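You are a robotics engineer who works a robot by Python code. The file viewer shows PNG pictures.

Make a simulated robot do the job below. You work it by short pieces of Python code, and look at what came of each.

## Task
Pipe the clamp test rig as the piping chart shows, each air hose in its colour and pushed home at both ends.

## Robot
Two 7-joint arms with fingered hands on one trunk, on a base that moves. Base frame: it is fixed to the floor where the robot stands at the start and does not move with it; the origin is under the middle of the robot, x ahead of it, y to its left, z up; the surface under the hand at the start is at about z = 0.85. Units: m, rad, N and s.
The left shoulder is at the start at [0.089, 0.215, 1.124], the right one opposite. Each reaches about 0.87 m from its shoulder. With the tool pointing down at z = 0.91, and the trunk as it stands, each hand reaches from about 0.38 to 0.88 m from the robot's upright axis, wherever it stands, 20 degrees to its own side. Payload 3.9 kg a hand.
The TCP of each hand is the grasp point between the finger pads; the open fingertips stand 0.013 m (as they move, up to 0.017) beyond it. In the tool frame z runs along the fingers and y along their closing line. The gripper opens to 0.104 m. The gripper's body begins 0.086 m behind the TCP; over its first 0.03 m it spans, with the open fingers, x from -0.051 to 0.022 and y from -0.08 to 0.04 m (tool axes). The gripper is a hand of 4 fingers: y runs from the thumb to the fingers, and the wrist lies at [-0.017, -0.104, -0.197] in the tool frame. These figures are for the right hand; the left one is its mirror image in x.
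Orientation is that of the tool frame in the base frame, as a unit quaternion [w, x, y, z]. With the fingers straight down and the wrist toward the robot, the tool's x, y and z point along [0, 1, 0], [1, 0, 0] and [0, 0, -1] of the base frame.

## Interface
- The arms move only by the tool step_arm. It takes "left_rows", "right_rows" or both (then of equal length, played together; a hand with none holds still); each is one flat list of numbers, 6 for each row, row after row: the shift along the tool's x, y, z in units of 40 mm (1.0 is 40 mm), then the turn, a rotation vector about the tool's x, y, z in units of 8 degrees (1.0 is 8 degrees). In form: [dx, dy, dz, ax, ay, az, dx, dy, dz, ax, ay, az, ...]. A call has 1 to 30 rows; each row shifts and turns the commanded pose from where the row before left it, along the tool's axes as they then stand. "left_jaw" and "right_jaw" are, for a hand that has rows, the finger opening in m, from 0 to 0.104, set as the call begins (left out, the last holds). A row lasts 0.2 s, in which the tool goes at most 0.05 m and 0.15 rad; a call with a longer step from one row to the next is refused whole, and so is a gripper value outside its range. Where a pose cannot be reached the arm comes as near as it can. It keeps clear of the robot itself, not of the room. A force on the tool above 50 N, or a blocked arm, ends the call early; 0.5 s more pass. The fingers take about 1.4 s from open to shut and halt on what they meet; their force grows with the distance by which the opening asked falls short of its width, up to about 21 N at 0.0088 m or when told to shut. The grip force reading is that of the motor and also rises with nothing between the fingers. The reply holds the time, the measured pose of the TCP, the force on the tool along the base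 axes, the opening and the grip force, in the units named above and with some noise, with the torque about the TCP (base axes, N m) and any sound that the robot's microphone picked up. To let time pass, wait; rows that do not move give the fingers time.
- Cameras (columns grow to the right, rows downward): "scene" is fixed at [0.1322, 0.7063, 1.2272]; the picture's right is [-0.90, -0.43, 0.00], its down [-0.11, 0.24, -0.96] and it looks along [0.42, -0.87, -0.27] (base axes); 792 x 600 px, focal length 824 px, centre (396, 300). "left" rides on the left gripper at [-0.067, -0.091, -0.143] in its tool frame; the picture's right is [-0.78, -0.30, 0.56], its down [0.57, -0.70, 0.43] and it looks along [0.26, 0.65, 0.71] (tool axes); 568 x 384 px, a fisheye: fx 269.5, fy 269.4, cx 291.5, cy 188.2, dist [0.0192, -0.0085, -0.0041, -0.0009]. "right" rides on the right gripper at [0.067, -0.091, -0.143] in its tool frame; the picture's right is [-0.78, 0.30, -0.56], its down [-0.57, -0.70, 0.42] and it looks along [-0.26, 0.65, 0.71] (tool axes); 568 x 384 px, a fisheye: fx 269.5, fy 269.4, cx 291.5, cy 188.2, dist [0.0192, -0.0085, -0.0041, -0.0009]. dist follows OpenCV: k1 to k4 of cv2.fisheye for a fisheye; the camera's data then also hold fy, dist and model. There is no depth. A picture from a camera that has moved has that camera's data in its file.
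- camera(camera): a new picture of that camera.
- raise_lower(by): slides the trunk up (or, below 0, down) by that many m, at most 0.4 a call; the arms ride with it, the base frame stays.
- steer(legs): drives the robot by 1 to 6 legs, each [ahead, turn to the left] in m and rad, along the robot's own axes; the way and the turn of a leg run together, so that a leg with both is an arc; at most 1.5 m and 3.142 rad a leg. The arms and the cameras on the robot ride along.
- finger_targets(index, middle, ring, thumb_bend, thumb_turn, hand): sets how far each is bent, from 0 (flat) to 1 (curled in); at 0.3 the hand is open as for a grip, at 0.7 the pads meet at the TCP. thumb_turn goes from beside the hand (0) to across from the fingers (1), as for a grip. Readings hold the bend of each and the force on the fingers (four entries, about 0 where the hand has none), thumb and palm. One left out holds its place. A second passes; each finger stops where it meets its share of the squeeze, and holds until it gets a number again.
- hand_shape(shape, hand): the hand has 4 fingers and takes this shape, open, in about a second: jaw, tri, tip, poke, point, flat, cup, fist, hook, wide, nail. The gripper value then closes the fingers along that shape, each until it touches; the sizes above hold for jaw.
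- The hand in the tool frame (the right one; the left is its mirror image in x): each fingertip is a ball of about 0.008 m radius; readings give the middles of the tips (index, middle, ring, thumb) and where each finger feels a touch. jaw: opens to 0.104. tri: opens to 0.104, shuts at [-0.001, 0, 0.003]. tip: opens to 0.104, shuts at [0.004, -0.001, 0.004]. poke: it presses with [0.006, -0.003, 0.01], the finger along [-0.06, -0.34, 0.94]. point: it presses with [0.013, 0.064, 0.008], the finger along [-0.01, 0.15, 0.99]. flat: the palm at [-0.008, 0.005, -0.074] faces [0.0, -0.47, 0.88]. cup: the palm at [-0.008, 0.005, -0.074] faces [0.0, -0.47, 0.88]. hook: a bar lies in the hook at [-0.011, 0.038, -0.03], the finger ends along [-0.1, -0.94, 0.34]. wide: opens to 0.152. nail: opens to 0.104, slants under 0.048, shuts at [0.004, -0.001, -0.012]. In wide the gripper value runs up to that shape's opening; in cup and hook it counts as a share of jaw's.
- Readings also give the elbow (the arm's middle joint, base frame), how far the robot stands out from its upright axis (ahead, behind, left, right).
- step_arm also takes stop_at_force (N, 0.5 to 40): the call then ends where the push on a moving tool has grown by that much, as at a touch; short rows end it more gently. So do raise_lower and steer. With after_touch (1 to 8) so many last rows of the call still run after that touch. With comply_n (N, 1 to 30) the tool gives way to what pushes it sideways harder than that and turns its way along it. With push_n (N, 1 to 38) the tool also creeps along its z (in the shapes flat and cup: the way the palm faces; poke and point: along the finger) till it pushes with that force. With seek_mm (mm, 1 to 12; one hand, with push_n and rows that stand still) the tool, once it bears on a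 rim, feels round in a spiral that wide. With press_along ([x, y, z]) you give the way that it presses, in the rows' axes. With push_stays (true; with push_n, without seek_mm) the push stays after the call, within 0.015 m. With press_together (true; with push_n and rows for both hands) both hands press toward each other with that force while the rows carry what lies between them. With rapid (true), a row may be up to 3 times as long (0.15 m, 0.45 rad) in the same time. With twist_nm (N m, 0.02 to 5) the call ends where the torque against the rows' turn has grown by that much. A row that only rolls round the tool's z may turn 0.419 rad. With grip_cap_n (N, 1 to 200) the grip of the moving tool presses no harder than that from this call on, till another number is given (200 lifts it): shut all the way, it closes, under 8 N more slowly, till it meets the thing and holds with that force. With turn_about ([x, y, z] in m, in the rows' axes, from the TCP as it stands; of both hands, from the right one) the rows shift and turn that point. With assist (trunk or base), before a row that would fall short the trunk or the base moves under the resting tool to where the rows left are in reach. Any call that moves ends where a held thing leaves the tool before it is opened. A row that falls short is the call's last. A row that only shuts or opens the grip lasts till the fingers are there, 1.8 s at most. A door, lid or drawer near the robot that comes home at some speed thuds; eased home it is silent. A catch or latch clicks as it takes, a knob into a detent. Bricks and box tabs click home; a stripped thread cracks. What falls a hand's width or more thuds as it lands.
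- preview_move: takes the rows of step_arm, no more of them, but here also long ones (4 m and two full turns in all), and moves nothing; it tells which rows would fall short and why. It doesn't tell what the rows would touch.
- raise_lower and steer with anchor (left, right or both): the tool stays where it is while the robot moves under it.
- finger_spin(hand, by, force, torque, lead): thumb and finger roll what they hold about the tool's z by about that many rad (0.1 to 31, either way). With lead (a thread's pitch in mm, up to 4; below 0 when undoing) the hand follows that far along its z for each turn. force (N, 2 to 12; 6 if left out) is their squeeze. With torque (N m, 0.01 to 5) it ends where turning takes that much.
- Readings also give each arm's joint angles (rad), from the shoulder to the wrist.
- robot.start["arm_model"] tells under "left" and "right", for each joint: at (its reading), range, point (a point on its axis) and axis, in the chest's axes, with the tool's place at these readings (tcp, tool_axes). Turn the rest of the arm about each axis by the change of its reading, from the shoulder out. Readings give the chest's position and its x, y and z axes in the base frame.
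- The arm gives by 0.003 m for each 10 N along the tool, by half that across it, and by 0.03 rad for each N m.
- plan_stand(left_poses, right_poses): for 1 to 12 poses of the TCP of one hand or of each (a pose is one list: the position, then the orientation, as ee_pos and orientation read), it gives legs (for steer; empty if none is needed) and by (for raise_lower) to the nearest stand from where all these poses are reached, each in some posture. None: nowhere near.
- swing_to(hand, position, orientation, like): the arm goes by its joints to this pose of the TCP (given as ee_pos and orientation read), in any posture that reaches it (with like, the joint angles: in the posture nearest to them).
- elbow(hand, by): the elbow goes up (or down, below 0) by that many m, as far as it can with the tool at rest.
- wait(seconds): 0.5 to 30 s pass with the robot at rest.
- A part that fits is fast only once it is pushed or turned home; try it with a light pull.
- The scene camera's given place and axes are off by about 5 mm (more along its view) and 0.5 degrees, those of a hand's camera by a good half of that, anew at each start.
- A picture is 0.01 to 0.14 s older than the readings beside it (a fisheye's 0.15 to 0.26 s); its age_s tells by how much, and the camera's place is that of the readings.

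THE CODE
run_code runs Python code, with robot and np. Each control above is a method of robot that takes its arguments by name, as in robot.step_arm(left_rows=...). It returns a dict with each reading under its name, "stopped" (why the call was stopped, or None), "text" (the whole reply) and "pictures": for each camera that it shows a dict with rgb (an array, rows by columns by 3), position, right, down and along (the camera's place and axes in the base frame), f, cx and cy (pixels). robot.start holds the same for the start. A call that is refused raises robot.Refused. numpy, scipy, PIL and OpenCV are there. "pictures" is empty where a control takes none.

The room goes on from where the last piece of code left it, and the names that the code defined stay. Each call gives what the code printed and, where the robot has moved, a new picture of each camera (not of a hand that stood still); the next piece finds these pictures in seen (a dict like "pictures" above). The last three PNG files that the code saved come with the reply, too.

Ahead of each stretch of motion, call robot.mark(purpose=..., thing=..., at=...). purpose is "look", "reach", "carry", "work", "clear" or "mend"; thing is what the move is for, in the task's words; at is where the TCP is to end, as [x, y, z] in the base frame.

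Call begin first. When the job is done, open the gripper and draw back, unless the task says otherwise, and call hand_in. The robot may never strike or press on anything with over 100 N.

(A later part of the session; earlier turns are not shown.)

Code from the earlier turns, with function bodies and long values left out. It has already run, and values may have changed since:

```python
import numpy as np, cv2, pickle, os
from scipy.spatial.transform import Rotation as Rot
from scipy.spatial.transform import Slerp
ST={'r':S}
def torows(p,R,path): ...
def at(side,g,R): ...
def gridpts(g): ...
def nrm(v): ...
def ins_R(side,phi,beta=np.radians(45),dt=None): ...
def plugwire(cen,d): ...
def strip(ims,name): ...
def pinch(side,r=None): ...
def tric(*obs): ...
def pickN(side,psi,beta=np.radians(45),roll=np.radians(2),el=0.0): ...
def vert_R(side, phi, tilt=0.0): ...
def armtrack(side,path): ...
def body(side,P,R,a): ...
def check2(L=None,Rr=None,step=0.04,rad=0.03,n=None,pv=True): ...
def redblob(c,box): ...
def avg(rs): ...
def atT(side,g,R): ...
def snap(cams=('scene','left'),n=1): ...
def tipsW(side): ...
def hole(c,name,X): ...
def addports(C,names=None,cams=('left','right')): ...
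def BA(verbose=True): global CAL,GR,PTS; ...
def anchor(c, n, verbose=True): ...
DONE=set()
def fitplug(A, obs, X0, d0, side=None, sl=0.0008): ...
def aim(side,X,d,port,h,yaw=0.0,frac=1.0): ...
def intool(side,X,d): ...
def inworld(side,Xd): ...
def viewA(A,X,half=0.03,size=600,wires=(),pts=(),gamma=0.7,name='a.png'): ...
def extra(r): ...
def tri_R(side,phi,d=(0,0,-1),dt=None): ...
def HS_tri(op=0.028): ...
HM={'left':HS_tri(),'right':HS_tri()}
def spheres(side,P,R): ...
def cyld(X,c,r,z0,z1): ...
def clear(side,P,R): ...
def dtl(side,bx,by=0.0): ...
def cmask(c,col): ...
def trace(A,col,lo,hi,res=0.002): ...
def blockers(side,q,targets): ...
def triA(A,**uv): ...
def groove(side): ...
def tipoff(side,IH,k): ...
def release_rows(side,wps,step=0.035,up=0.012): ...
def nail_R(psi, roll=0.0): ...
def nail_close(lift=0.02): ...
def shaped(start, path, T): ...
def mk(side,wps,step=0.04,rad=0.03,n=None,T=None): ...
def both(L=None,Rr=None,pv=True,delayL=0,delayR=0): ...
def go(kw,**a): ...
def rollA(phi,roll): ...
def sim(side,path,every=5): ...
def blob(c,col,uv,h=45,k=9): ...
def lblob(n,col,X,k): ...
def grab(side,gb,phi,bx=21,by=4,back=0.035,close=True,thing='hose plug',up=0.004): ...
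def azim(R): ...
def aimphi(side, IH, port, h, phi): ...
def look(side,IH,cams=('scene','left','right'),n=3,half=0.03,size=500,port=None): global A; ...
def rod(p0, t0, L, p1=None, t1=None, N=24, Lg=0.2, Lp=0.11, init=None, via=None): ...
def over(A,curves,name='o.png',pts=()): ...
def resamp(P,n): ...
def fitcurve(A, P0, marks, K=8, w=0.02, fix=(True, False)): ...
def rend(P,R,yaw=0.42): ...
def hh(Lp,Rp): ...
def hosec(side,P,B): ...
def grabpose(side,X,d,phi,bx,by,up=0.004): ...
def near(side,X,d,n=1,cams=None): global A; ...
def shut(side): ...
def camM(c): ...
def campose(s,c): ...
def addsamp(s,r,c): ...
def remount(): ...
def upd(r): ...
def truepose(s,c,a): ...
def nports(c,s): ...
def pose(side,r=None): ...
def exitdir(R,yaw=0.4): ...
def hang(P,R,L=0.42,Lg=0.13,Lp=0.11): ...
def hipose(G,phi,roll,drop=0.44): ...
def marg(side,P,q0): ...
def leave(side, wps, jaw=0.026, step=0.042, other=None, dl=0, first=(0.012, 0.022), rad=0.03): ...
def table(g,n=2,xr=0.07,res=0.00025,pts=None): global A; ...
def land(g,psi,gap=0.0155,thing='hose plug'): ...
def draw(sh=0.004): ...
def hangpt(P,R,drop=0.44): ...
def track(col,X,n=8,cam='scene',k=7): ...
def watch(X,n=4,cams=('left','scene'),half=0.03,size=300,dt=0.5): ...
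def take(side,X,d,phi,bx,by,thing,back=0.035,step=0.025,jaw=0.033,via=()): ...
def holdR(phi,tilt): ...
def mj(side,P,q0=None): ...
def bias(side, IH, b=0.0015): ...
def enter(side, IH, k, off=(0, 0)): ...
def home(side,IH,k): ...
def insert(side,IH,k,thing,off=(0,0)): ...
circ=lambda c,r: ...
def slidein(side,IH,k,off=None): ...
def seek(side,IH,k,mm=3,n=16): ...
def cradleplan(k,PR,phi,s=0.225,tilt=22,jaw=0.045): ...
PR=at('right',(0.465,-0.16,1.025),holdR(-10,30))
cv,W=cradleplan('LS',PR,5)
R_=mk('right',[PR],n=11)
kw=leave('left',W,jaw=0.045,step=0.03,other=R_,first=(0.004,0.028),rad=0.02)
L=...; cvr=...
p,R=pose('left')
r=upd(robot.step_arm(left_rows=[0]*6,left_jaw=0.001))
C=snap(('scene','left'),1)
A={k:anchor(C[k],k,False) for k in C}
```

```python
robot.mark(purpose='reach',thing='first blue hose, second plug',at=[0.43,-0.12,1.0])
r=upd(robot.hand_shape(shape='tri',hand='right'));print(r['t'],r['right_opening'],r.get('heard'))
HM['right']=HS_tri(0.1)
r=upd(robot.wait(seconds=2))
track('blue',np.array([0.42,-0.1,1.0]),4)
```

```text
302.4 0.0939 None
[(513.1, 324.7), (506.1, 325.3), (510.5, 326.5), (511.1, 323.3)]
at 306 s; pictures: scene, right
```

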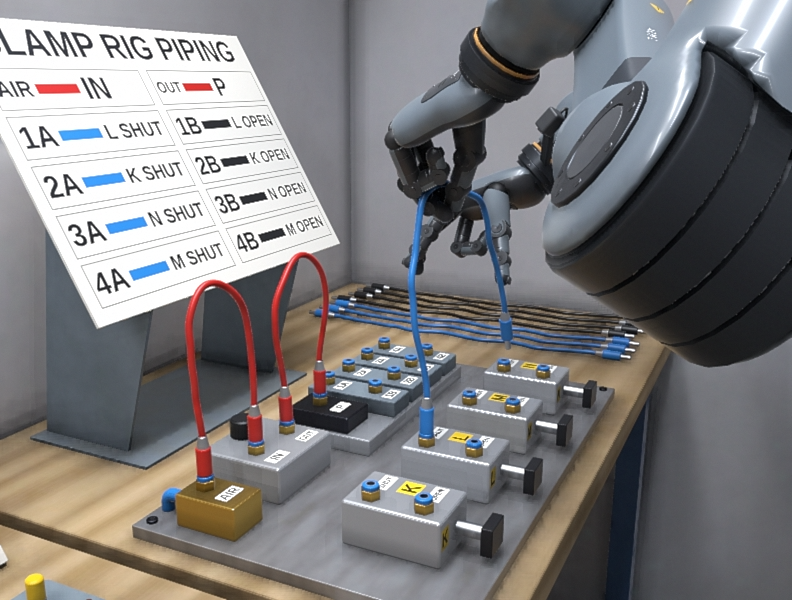

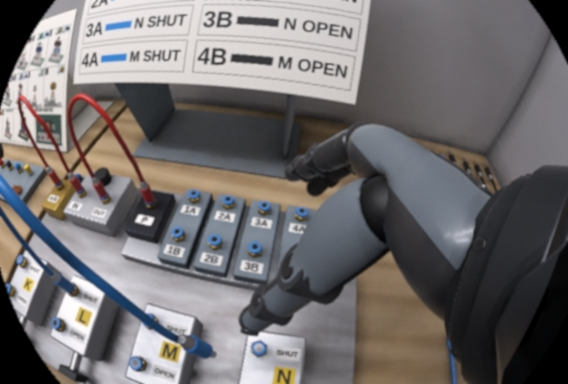

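```python
r=upd(robot.wait(seconds=3))
track('blue',np.array([0.385,-0.1,0.98]),3)
C=snap(('scene','left','right'),2);A={k:anchor(C[k],k,False) for k in C}
X=triA(A,scene=(508,327),right=(200,347));viewA(A,X,0.035,550)
```

```text
[(509.6, 326.9), (509.6, 326.9), (509.6, 326.9)]
tri [ 0.3874 -0.11    0.9659] [array([-0.4, -0.1]), array([0. , 0.6])]
scene box 475 294 scale 8.594
left box 398 252 scale 9.821
right box 156 303 scale 6.25
at 310 s; pictures: scene, a.png
```

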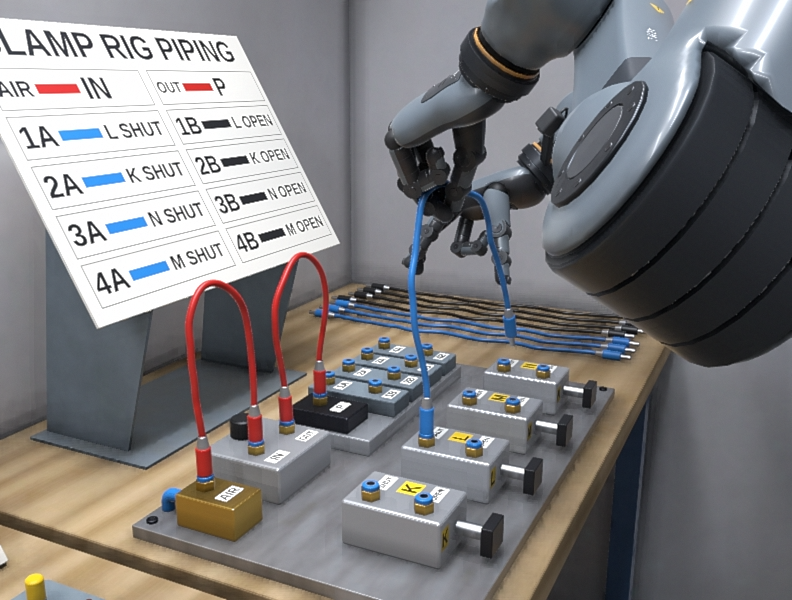

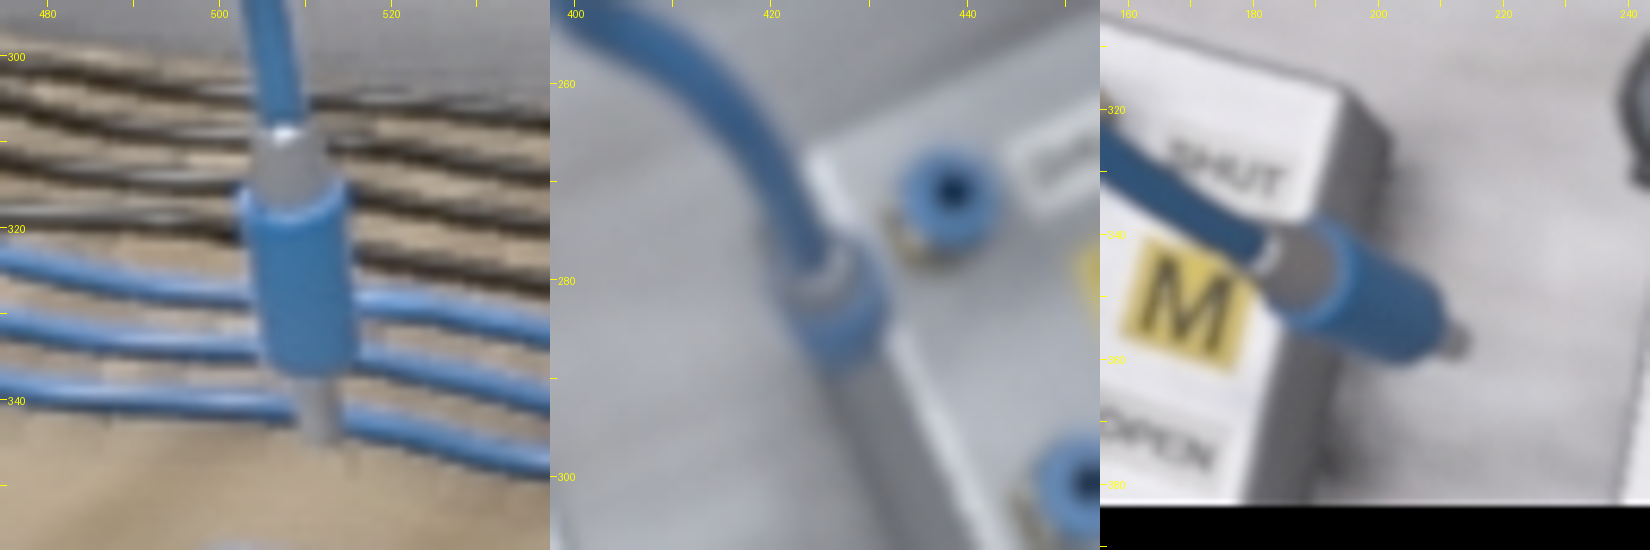

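```python
X,d=fitplug(A,[('scene','tip',(511.8,344),.7),('scene','front',(510.6,334.5),.6),('scene','rear',(508.5,316.3),.5),('scene','top',(507.5,309.3),.6),('left','rear',(426,281),.8),('left','front',(427.3,285),1),('left','top',(425,279),.8),('right','rear',(188.5,346.3),.8),('right','front',(203.5,353.5),.8),('right','tip',(212,357),1),('right','top',(181.5,343),1)],X,[0,-0.4,-0.9])
viewA(A,X,0.035,450,plugwire(X,d))
HM['right']=HS_tri(0.035);SKIP=set()
def options(side,X,d,phis,bb):
    for phi in phis:
        for bx,by in bb:
            P,Rg,ring=grabpose(side,X,d,phi,bx,by);Pg=(P,Rg)
            print(phi,bx,by,'z',np.round(Rg[:,2],2),'hh',(hh(pose('left'),Pg) if side=='right' else hh(Pg,pose('right')))[0],mj(side,Pg),{k:v for k,v in clear(side,*Pg).items() if v[0]<0.025})
options('right',X,d,(-10,10,25),((15,8),(22,8),(28,8)))
```

```text
res [-0.1  1.5  0.2  1.   0.5  0.1  0.7 -1.5 -0.5 -1.  -0.1 -0.6 -0.2 -1.  -0.6  0.1  1.3  0.3  0.3  0.  -1.3 -0.3 -0.1 -0.2]
centre [ 0.3846 -0.1085  0.968 ] dir [-0.032 -0.304 -0.952] tip [ 0.3838 -0.1161  0.9442]
scene box 477 293 scale 7.031
left box 397 253 scale 7.759
right box 151 305 scale 5.0
-10 15 8 z [ 0.14 -0.07 -0.99] hh 0.086 (0.39, 4) {}
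-10 22 8 z [ 0.15  0.05 -0.99] hh 0.092 (0.35, 4) {}
-10 28 8 z [ 0.16  0.16 -0.98] hh 0.1 (0.33, 4) {}
10 15 8 z [ 0.05 -0.03 -1.  ] hh 0.084 (0.28, 4) {}
10 22 8 z [ 0.03  0.09 -1.  ] hh 0.093 (0.26, 4) {}
10 28 8 z [ 0.    0.19 -0.98] hh 0.101 (0.25, 4) {}
25 15 8 z [-0.02 -0.02 -1.  ] hh 0.082 (0.24, 4) {}
25 22 8 z [-0.07  0.09 -0.99] hh 0.089 (0.24, 4) {}
25 28 8 z [-0.12  0.19 -0.98] hh 0.097 (0.24, 4) {}
at 310 s; pictures: a.png
```

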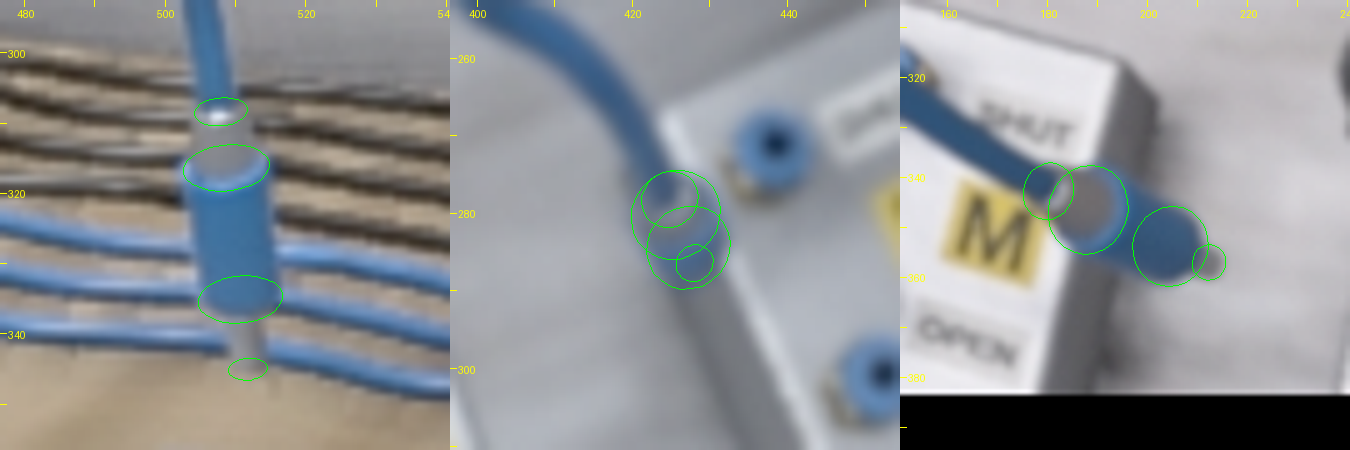

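```python
ims=take('right',X,d,5,17,8,'first blue hose, second plug',back=0.045,step=0.028)
strip(ims,'b.png')
```

```text
rows 11 hand-hand (0.087, 10, 0, 3)
  right {} q [-0.24  0.65 -0.87  2.23 -0.37 -1.11  0.97] elbow [ 0.02 -0.38  1.16]
right t 313.1  [ 0.381  -0.1082  0.9768] F [-1.0, 0.5, -1.0] ff [0.0, 0.0, 0.1, 0.0, 0.0] 
off [-0.2 -1.7  2.3]
right box 229 187 scale 3.958
scene box 477 293 scale 5.938
at 313 s; pictures: scene, right, b.png
```

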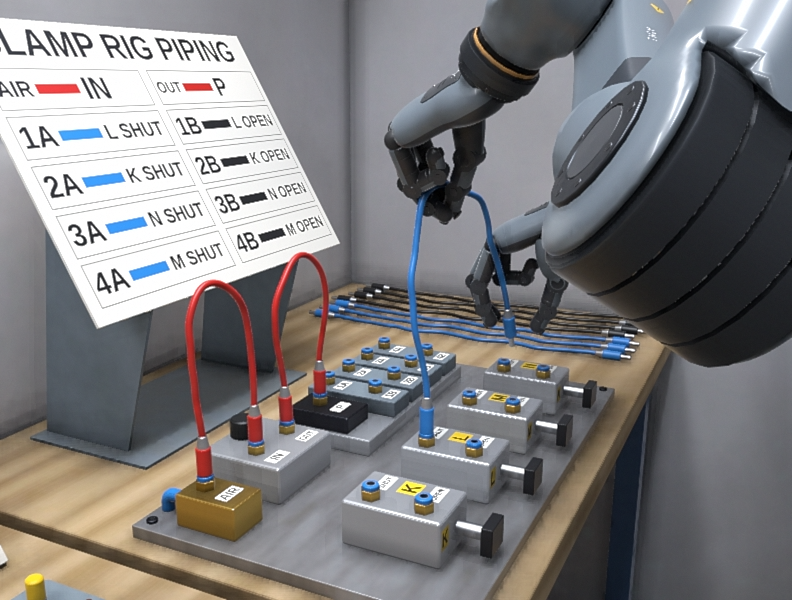

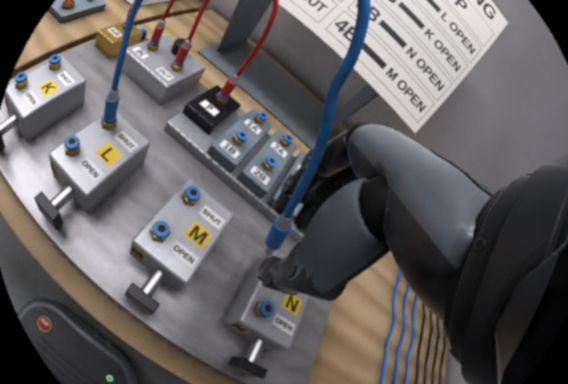

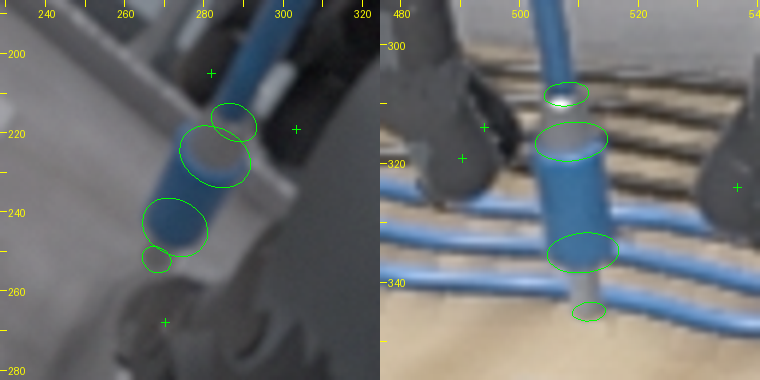

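```python
def trim(side,dv,jaw=0.025):
    p,R=pose(side);upd(robot.step_arm(**{side+'_rows':torows(p,R,[(p+np.array(dv),R)]),side+'_jaw':jaw}))
trim('right',(0.0003,0.0012,-0.0035))
print(shut('right'))
IHR=(np.array([-0.001,0.002,0.007]),nrm([-0.11,-0.19,0.97]))
X,d=look('right',IHR)
```

```text
t 315.6 grip [13.0, 7.5, 0.0, 0.0, 14.8, 0.0] [[0.0071, 0.0121, 0.0046], [-0.011, -0.0035, -0.0009], [-0.0305, -0.0069, -0.0588], [0.0003, -0.0092, 0.0012]]
True
scene {'tip': (np.float64(513.6), np.float64(348.7)), 'front': (np.float64(512.4), np.float64(337.6)), 'rear': (np.float64(510.1), np.float64(316.9)), 'top': (np.float64(509.2), np.float64(308.2))}
left {'tip': (np.float64(425.4), np.float64(291.4)), 'front': (np.float64(425.9), np.float64(287.9)), 'rear': (np.float64(427.1), np.float64(280.9)), 'top': (np.float64(427.6), np.float64(277.6))}
right {'tip': (np.float64(265.3), np.float64(253.4)), 'front': (np.float64(273.1), np.float64(245.6)), 'rear': (np.float64(289.6), np.float64(229.1)), 'top': (np.float64(297.3), np.float64(221.2))}
scene box 484 304 scale 9.259
left box 402 261 scale 10.417
right box 236 200 scale 6.098
at 316 s; pictures: scene, right, a.png
```

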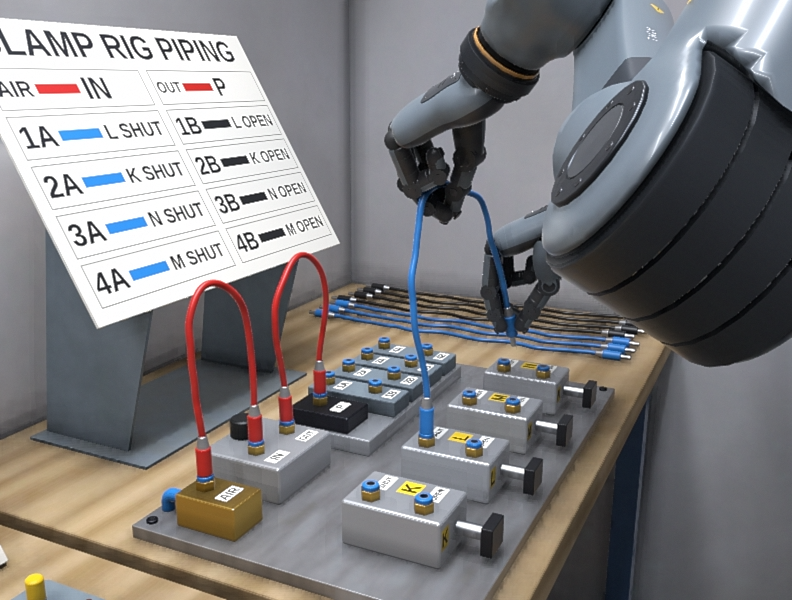

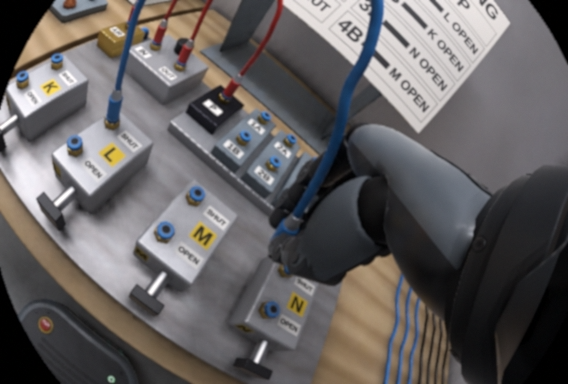

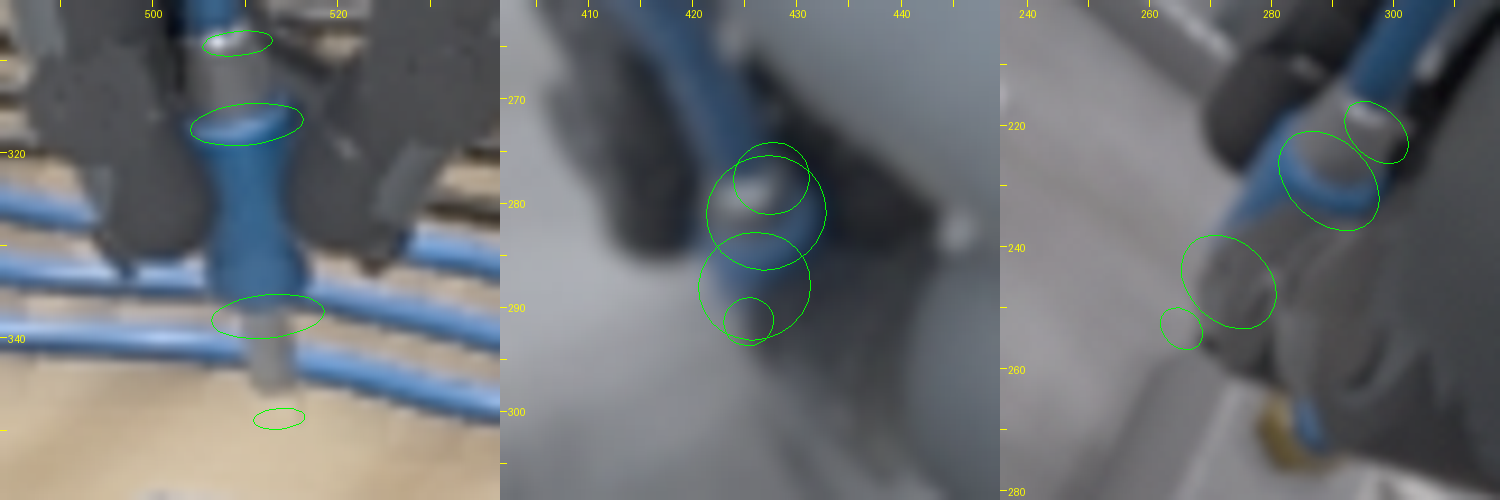

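```python
robot.mark(purpose='mend',thing='first blue hose, second plug',at=[float(v) for v in pose('right')[0]])
p,R=pose('right')
r=upd(robot.step_arm(right_rows=torows(p,R,[(p,R),(p,R),(p+R@[0.002,-0.001,0],R)]),right_jaw=0.026));upd(robot.wait(seconds=1.5))
X=np.array([0.3846,-0.1075,0.968]);d=nrm([-0.032,-0.304,-0.952])
near('right',X,d,n=2,cams=('scene','left','right'))
```

```text
scene box 477 294 scale 7.812
left box 396 253 scale 8.621
right box 237 187 scale 5.208
at 319 s; pictures: scene, right, a.png
```

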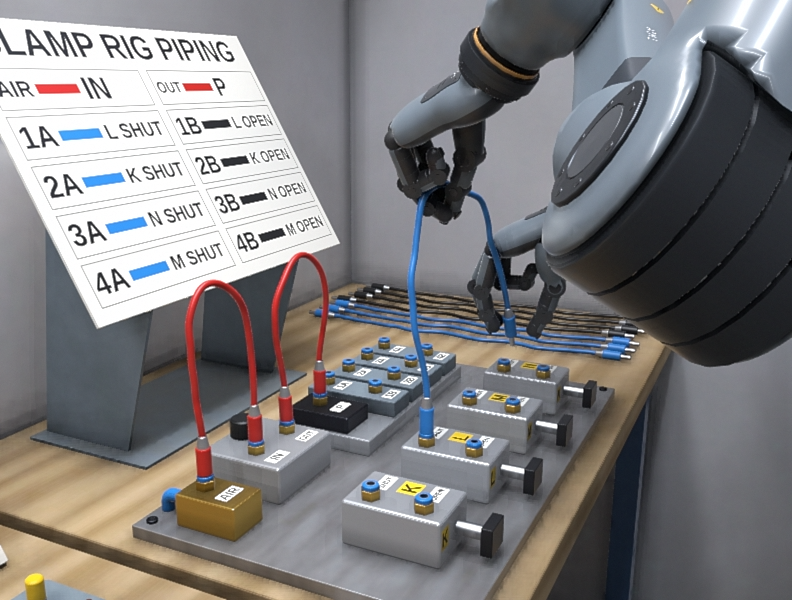

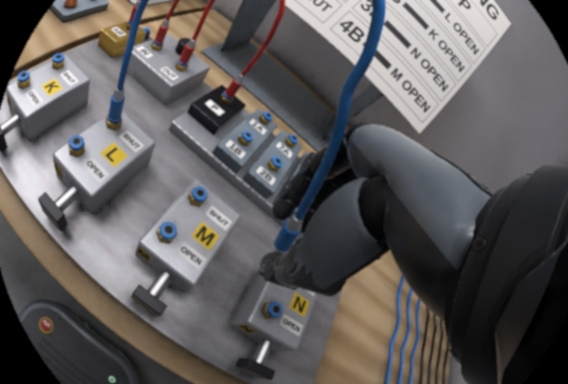

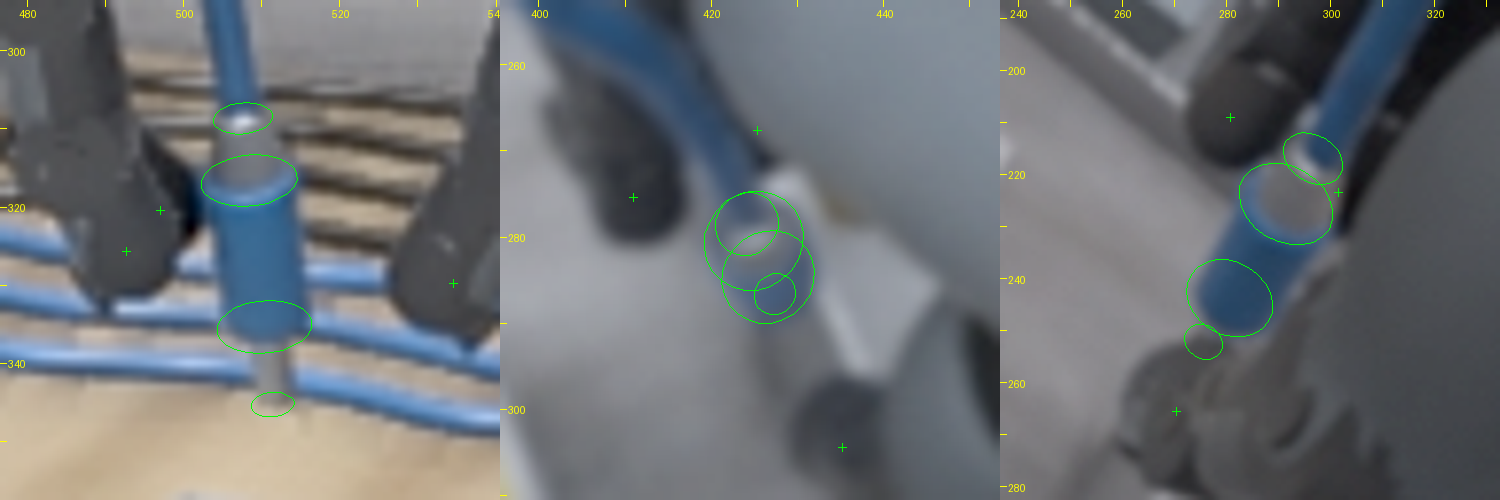

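```python
def seatpt(side,X,d):
    c,dd=intool(side,X,d);a=c+dd*(0.004-c[2])/dd[2];print('centre',np.round(c*1000,1),'at tips',np.round(a*1000,1),'dir',np.round(dd,2));return c,a
X,d=fitplug(A,[('scene','tip',(511.8,344.3),.7),('scene','front',(510.3,334.8),.6),('scene','rear',(508.6,316.6),.5),('scene','top',(507.7,309.3),.6),('left','top',(425.2,279.3),.8),('right','rear',(291.5,225.5),.7),('right','front',(281,243),.8),('right','top',(297,217),.8)],X,d)
c,a=seatpt('right',X,d);print(ST['r']['right_fingertips'])
```

```text
res [-0.7  0.7  0.1  0.3  0.  -0.3  0.3 -1.2 -1.2 -0.7  0.1  0.3  0.3  0.9 -0.7  0.1  0.   0. ]
centre [ 0.3845 -0.1077  0.9682] dir [-0.018 -0.318 -0.948] tip [ 0.3841 -0.1156  0.9445]
centre [-3.1  4.8  4.9] at tips [-2.8  4.9  4. ] dir [-0.31 -0.12  0.94]
[[0.0085, 0.0207, 0.0042], [-0.0111, 0.0204, 0.004], [-0.0293, -0.0077, -0.0542], [0.0003, -0.0227, 0.0034]]
at 319 s; pictures: none, as the robot has not moved
```

```python
p,R=pose('right');trim('right',R@[-0.0013,-0.0005,-0.001],0.022)
print(R.T@(pose('right')[0]-p)*1000)
print(shut('right'))
X,d=look('right',IHR)
```

```text
[-0.5422 -0.6068 -0.7391]
t 321.3 grip [0.3, 9.5, 0.0, 0.1, 12.2, 0.0] [[0.0078, 0.001, 0.0017], [-0.0107, 0.013, 0.004], [-0.0306, -0.0074, -0.0573], [0.0018, -0.0072, 0.0023]]
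False
scene {'tip': (np.float64(514.6), np.float64(349.5)), 'front': (np.float64(513.4), np.float64(338.4)), 'rear': (np.float64(511.1), np.float64(317.6)), 'top': (np.float64(510.1), np.float64(308.9))}
left {'tip': (np.float64(424.9), np.float64(292.8)), 'front': (np.float64(425.4), np.float64(289.4)), 'rear': (np.float64(426.5), np.float64(282.5)), 'top': (np.float64(427.0), np.float64(279.2))}
right {'tip': (np.float64(265.3), np.float64(253.3)), 'front': (np.float64(273.1), np.float64(245.6)), 'rear': (np.float64(289.5), np.float64(229.0)), 'top': (np.float64(297.3), np.float64(221.1))}
scene box 485 305 scale 9.259
left box 401 263 scale 10.417
right box 236 200 scale 6.098
at 322 s; pictures: scene, right, a.png
```

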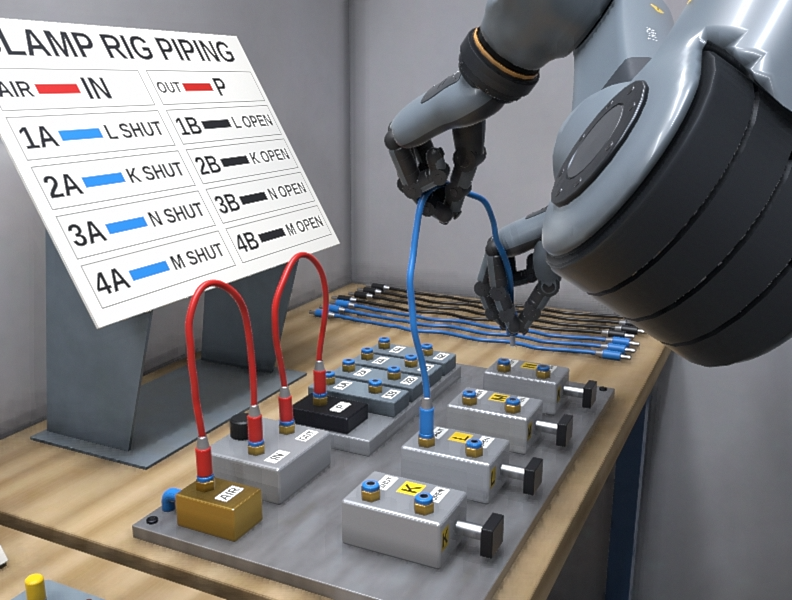

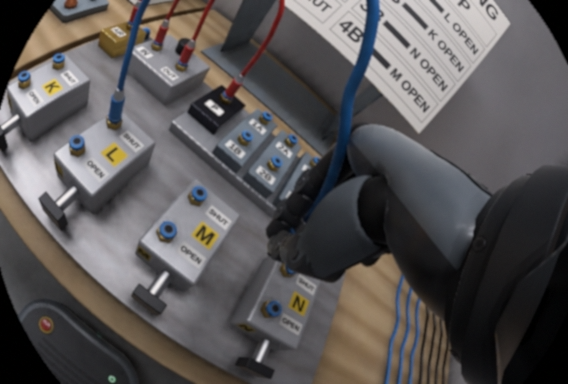

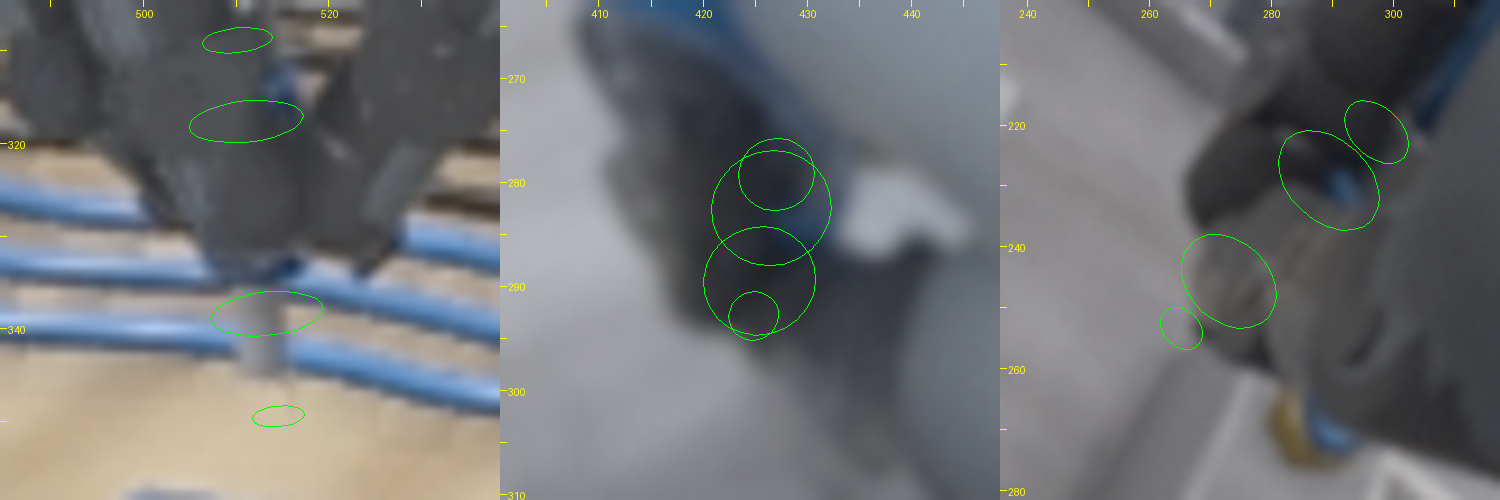

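```python
p,R=pose('right')
r=upd(robot.step_arm(right_rows=torows(p,R,[(p,R),(p,R),(p+R@[-0.0013,0.001,0.0],R)]),right_jaw=0.018));upd(robot.wait(seconds=1.0))
def light(side,jaw=0.003):
    r=upd(robot.step_arm(**{side+'_rows':[0]*6,side+'_jaw':jaw}));print('light t',r['t'],r[side+'_opening'],r[side+'_finger forces'],r[side+'_fingertips']);return r
r=light('right',0.003)
X,d=look('right',IHR)
```

```text
light t 325.6 0.0096 [8.2, 0.2, 0.1, 0.1, 8.4, 0.0] [[0.0079, 0.013, 0.0043], [-0.0113, 0.0076, 0.0002], [-0.0304, -0.0071, -0.0562], [-0.0008, -0.009, 0.0001]]
scene {'tip': (np.float64(514.4), np.float64(348.1)), 'front': (np.float64(513.2), np.float64(337.0)), 'rear': (np.float64(510.9), np.float64(316.3)), 'top': (np.float64(509.9), np.float64(307.6))}
left {'tip': (np.float64(426.1), np.float64(291.4)), 'front': (np.float64(426.7), np.float64(288.0)), 'rear': (np.float64(427.9), np.float64(280.9)), 'top': (np.float64(428.4), np.float64(277.7))}
right {'tip': (np.float64(265.3), np.float64(253.3)), 'front': (np.float64(273.1), np.float64(245.5)), 'rear': (np.float64(289.5), np.float64(228.9)), 'top': (np.float64(297.2), np.float64(221.1))}
scene box 485 304 scale 9.259
left box 403 262 scale 10.417
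right box 236 199 scale 6.098
at 326 s; pictures: scene, right, a.png
```

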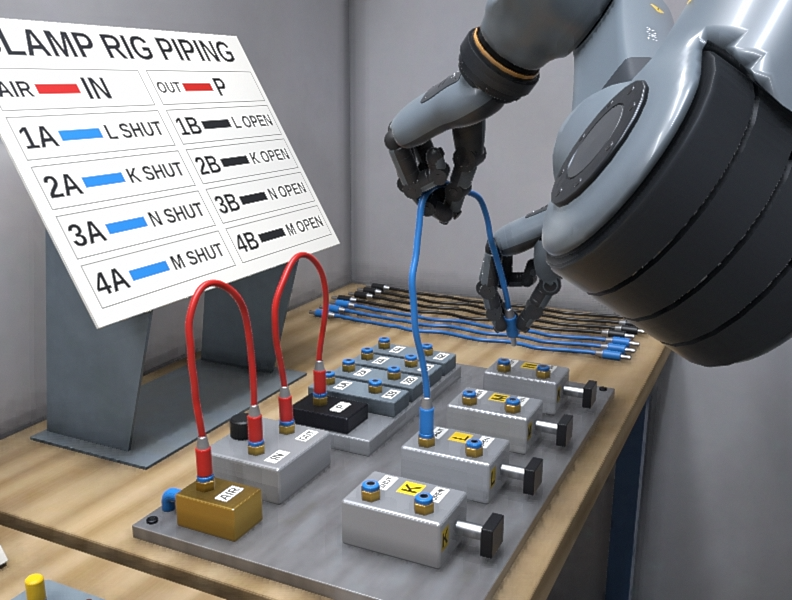

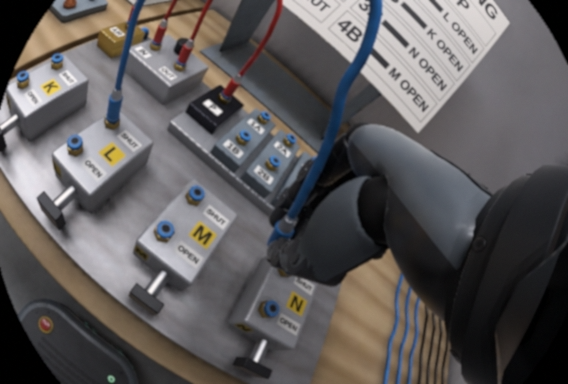

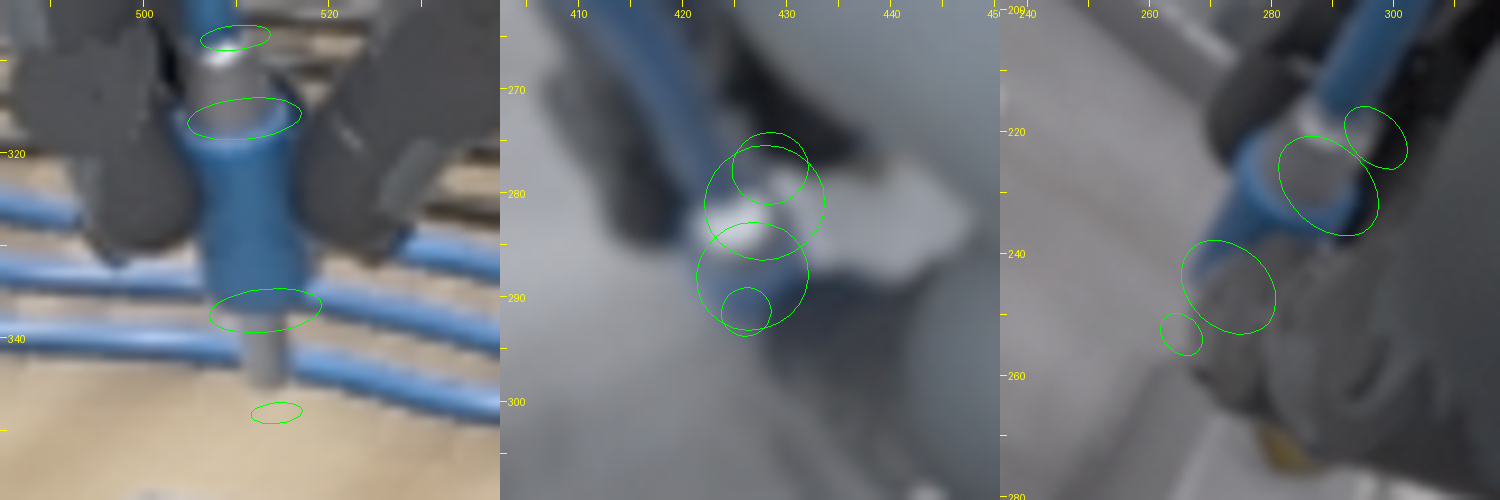

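```python
r=upd(robot.step_arm(right_rows=[0]*6,right_jaw=0.018));upd(robot.wait(seconds=3.5))
X=np.array([0.3845,-0.1077,0.9682]);d=nrm([-0.018,-0.318,-0.948])
near('right',X,d,n=2,cams=('scene','left','right'));seatpt('right',X,d)
```

```text
scene box 477 293 scale 7.812
left box 397 253 scale 8.621
right box 234 186 scale 5.208
centre [-0.7  4.7  6.4] at tips [0.1 5.  4. ] dir [-0.31 -0.12  0.94]
at 331 s; pictures: scene, right, a.png
```

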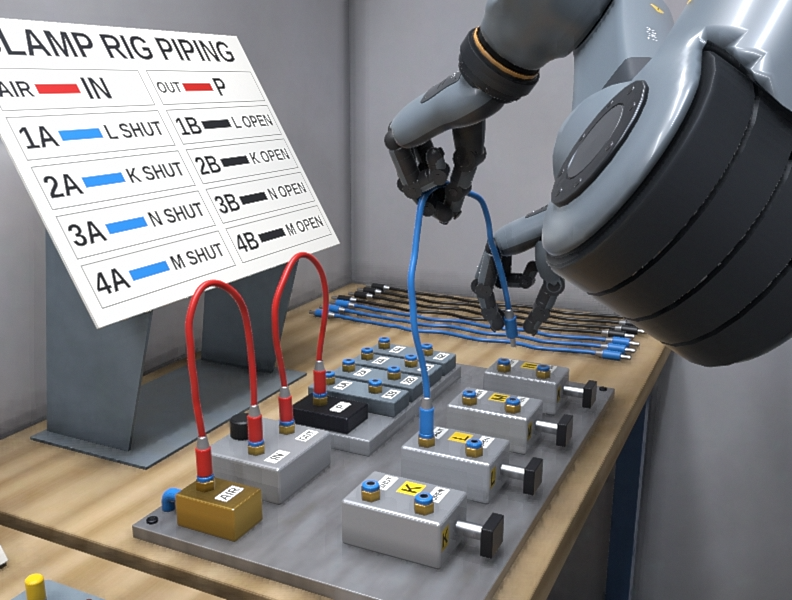

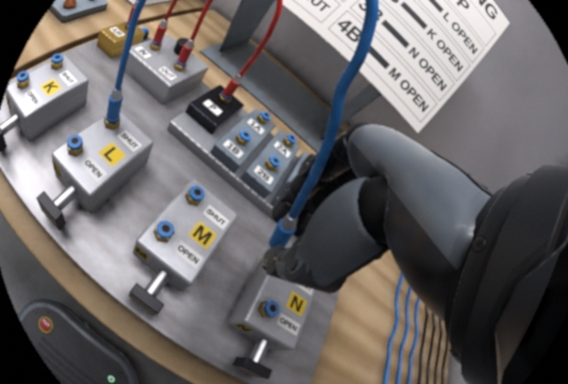

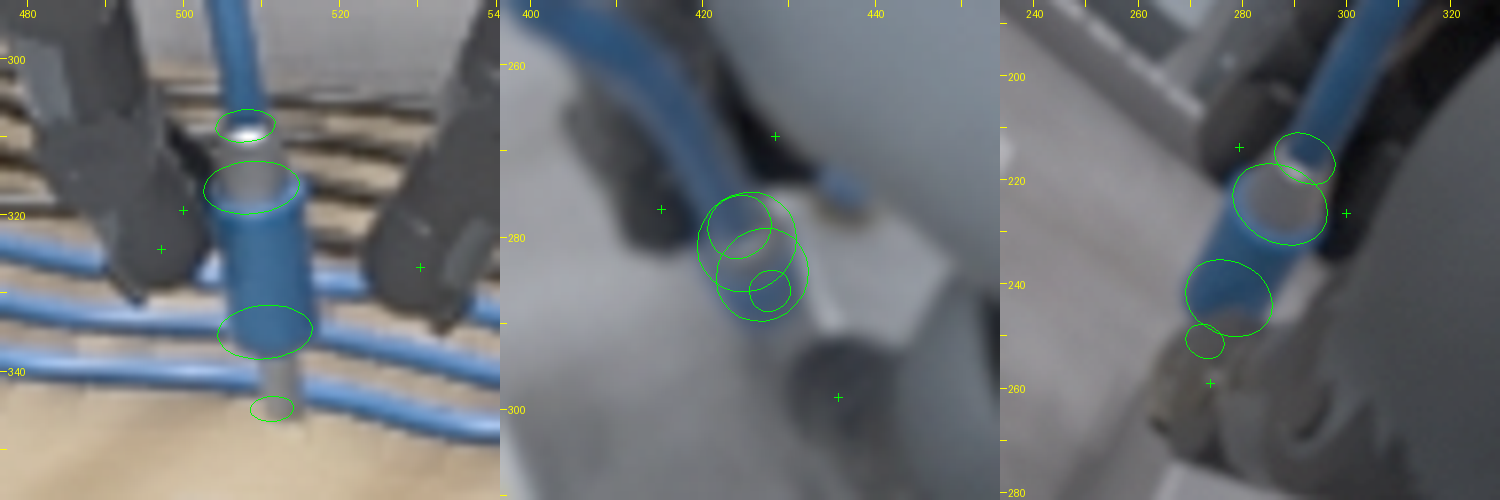

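```python
X,d=fitplug(A,[('scene','tip',(512.6,345),.7),('scene','front',(511.3,335.3),.6),('scene','rear',(509.5,317.3),.5),('scene','top',(508.5,310),.6),('left','top',(424,281),.8),('left','front',(426.5,286.5),1),('right','rear',(286.5,225.3),.7),('right','front',(276.7,242.5),.8),('right','top',(291.5,217.5),.8)],X,d)
c,a=seatpt('right',X,d)
p,R=pose('right');dv=np.array([a[0]+0.0009,a[1]-0.002,0.001]);print(dv)
upd(robot.step_arm(right_rows=torows(p,R,[(p+R@dv/2,R),(p+R@dv,R)])))
c,a=seatpt('right',X,d)
r=light('right',0.003)
```

```text
res [-0.7  0.5 -0.2  0.4  0.  -0.5  0.5 -1.3  0.3 -1.3  0.5 -1.2 -0.6  0.4 -0.3  1.3 -1.  -0.7  0.   0. ]
centre [ 0.3835 -0.1074  0.9678] dir [-0.015 -0.322 -0.947] tip [ 0.3831 -0.1154  0.9441]
centre [-0.2  3.7  6.7] at tips [0.7 4.  4. ] dir [-0.31 -0.12  0.94]
[0.0016 0.002  0.001 ]
centre [-2.9  1.4  5.4] at tips [-2.4  1.6  4. ] dir [-0.31 -0.12  0.94]
light t 332.9 0.0081 [4.6, 4.4, 0.0, 0.0, 8.6, 0.0] [[0.008, 0.0118, 0.0031], [-0.0112, 0.0092, 0.0041], [-0.0293, -0.0071, -0.0581], [-0.0004, -0.0098, 0.0029]]
at 333 s; pictures: scene, right
```

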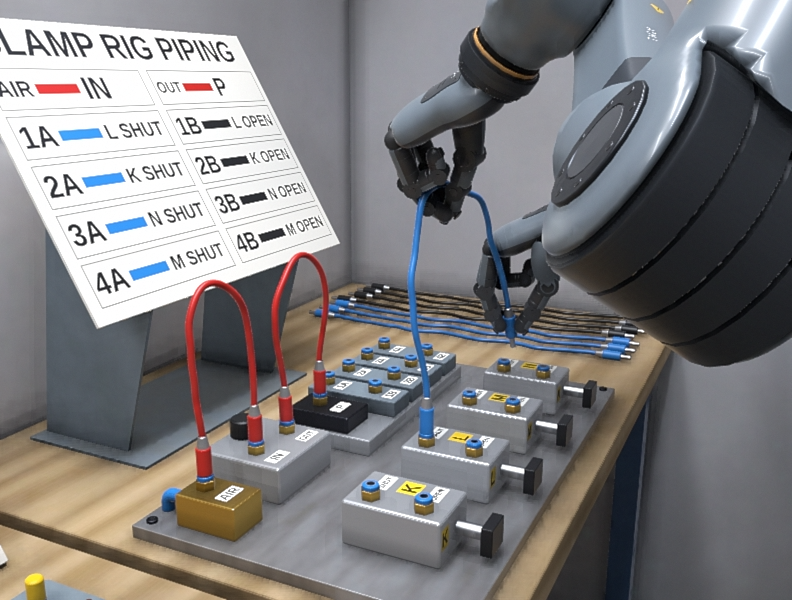

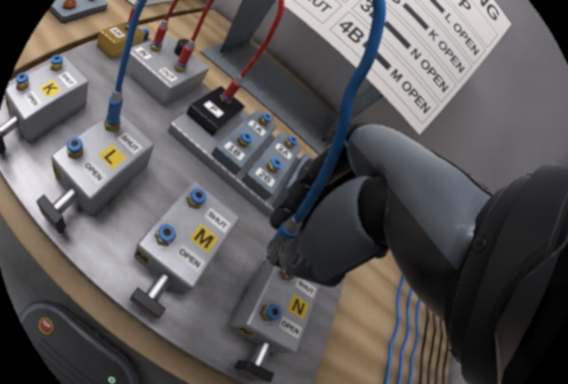

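```python
print(shut('right'))
X,d=look('right',IHR)
```

```text
t 333.6 grip [6.6, 6.7, 0.0, 0.0, 12.0, 0.0] [[0.0088, 0.0114, 0.0036], [-0.0109, 0.0078, 0.0035], [-0.0293, -0.006, -0.063], [-0.0004, -0.0098, 0.0029]]
True
scene {'tip': (np.float64(511.7), np.float64(349.3)), 'front': (np.float64(510.5), np.float64(338.3)), 'rear': (np.float64(508.3), np.float64(317.5)), 'top': (np.float64(507.3), np.float64(308.8))}
left {'tip': (np.float64(423.4), np.float64(291.0)), 'front': (np.float64(423.9), np.float64(287.6)), 'rear': (np.float64(424.8), np.float64(280.5)), 'top': (np.float64(425.3), np.float64(277.3))}
right {'tip': (np.float64(265.4), np.float64(253.3)), 'front': (np.float64(273.2), np.float64(245.5)), 'rear': (np.float64(289.6), np.float64(228.9)), 'top': (np.float64(297.4), np.float64(221.1))}
scene box 482 305 scale 9.259
left box 400 261 scale 10.417
right box 236 199 scale 6.098
at 334 s; pictures: scene, a.png
```

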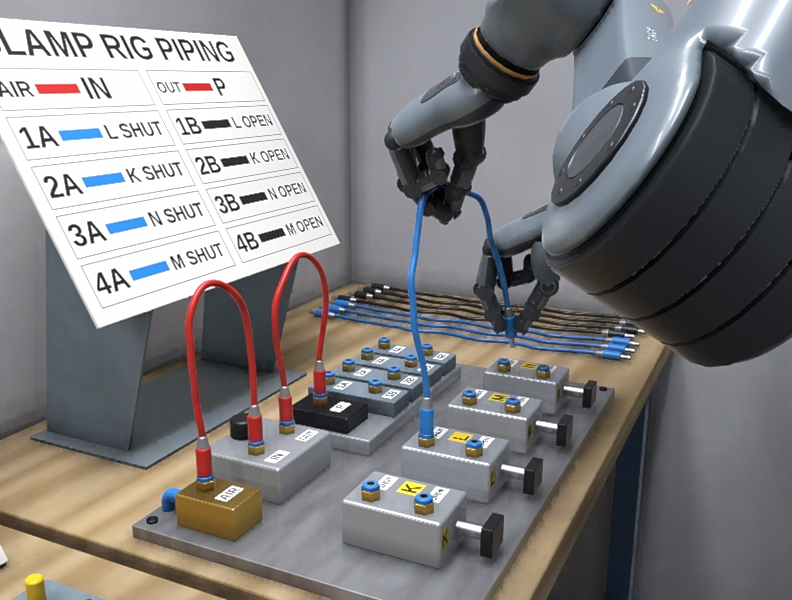

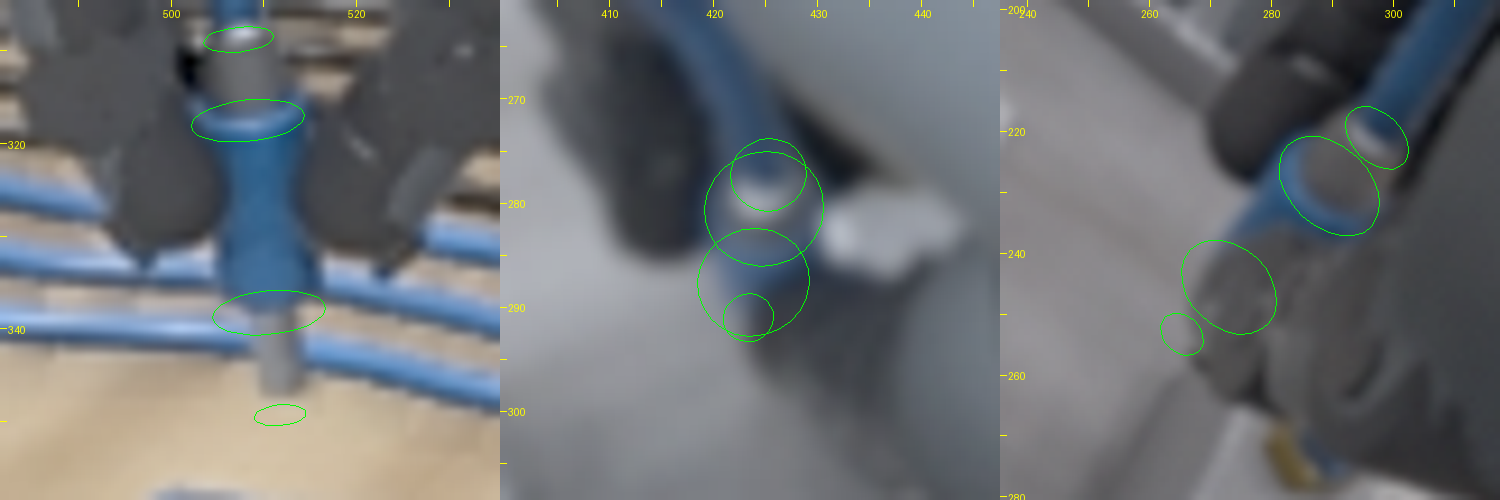

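```python
X,d=fitplug(A,[('scene','tip',(511.8,346.2),.6),('scene','front',(510.6,336),.6),('scene','rear',(508.6,316.6),.5),('scene','top',(507.7,308.5),.6),('left','top',(424.7,278.8),.7),('right','rear',(289.3,228.3),.7),('right','top',(296.5,221),.7)],X,d,side='right',sl=0.003)
IHR=intool('right',X,d);SKIP={'A1'}
def leftaway(to=(0.47,0.21,1.17),phi=-25):
    HM['left']=HS_tri(0.045);p,R=pose('left')
    return mk('left',[(p-0.035*R[:,2]+[0.01,0,0],R),(to,vert_R('left',np.radians(phi),np.radians(15)))],step=0.035,rad=0.03)
L_=leftaway()
Pg=aimphi('right',IHR,PTS['A1'],0.004,5)
R_=mk('right',[aimphi('right',IHR,PTS['A1']+[-0.025,-0.014,0],0.04,5),Pg],step=0.03,rad=0.03)
kw=both(L_,R_,delayL=2,delayR=5);sim('left',L_)
robot.mark(purpose='carry',thing='first blue hose to 1A',at=[float(v) for v in Pg[0]])
r=go(kw,left_jaw=0.045)
X,d=look('right',IHR,port='A1');print(tipoff('right',IHR,'A1'),r['right_fingertips'])
```

```text
res [-0.2  0.5  0.1  0.2  0.4  0.1  0.5 -0.2 -0.  -0.4  0.9  0.5 -0.8 -0.9 -0.2  0.1 -0.   0.2  0.2]
in tool: centre [-2.1  2.   5.6] dir [-0.234 -0.146  0.961]
centre [ 0.3839 -0.1067  0.9679] dir [-0.049 -0.246 -0.968] tip [ 0.3827 -0.1128  0.9437]
rows 14 hand-hand (0.085, 0, 12, 17)
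  left {} q [ 0.08  0.44  0.06  2.34  0.86 -1.69  0.15] elbow [0.12 0.35 1.14]
  right {} q [ 0.2   0.37 -0.78  1.63 -0.06 -0.79  0.98] elbow [ 0.15 -0.31  1.14]
  n 9 margin 0.03 row 1 joint 4 end q [ 0.08  0.44  0.06  2.34  0.86 -1.69  0.15] elbow [0.12 0.35 1.14]
left t 337.6  [0.4683 0.2102 1.1722] F [-0.1, -0.2, 0.7] ff [0.1, 0.0, 0.0, 0.0, 0.0] 
right t 337.6  [ 0.5654 -0.0363  0.9443] F [-0.2, -0.6, 0.8] ff [8.7, 8.2, 0.0, 0.0, 13.5] 
scene {'tip': (np.float64(327.6), np.float64(368.4)), 'front': (np.float64(327.3), np.float64(357.3)), 'rear': (np.float64(326.9), np.float64(336.5)), 'top': (np.float64(326.7), np.float64(327.7))}
left {'tip': (np.float64(394.3), np.float64(168.1)), 'front': (np.float64(394.0), np.float64(163.8)), 'rear': (np.float64(393.3), np.float64(155.3)), 'top': (np.float64(392.9), np.float64(151.7))}
right {'tip': (np.float64(271.3), np.float64(254.2)), 'front': (np.float64(277.2), np.float64(246.1)), 'rear': (np.float64(289.8), np.float64(228.7)), 'top': (np.float64(295.9), np.float64(220.4))}
scene box 300 324 scale 9.259
left box 378 146 scale 16.667
right box 239 200 scale 6.098
[ 0.001  -0.001   0.0035] [[0.0077, 0.0125, 0.0042], [-0.0111, 0.0088, 0.0041], [-0.0298, -0.0041, -0.0642], [-0.0003, -0.0092, 0.0029]]
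at 338 s; pictures: scene, right, left, a.png
```

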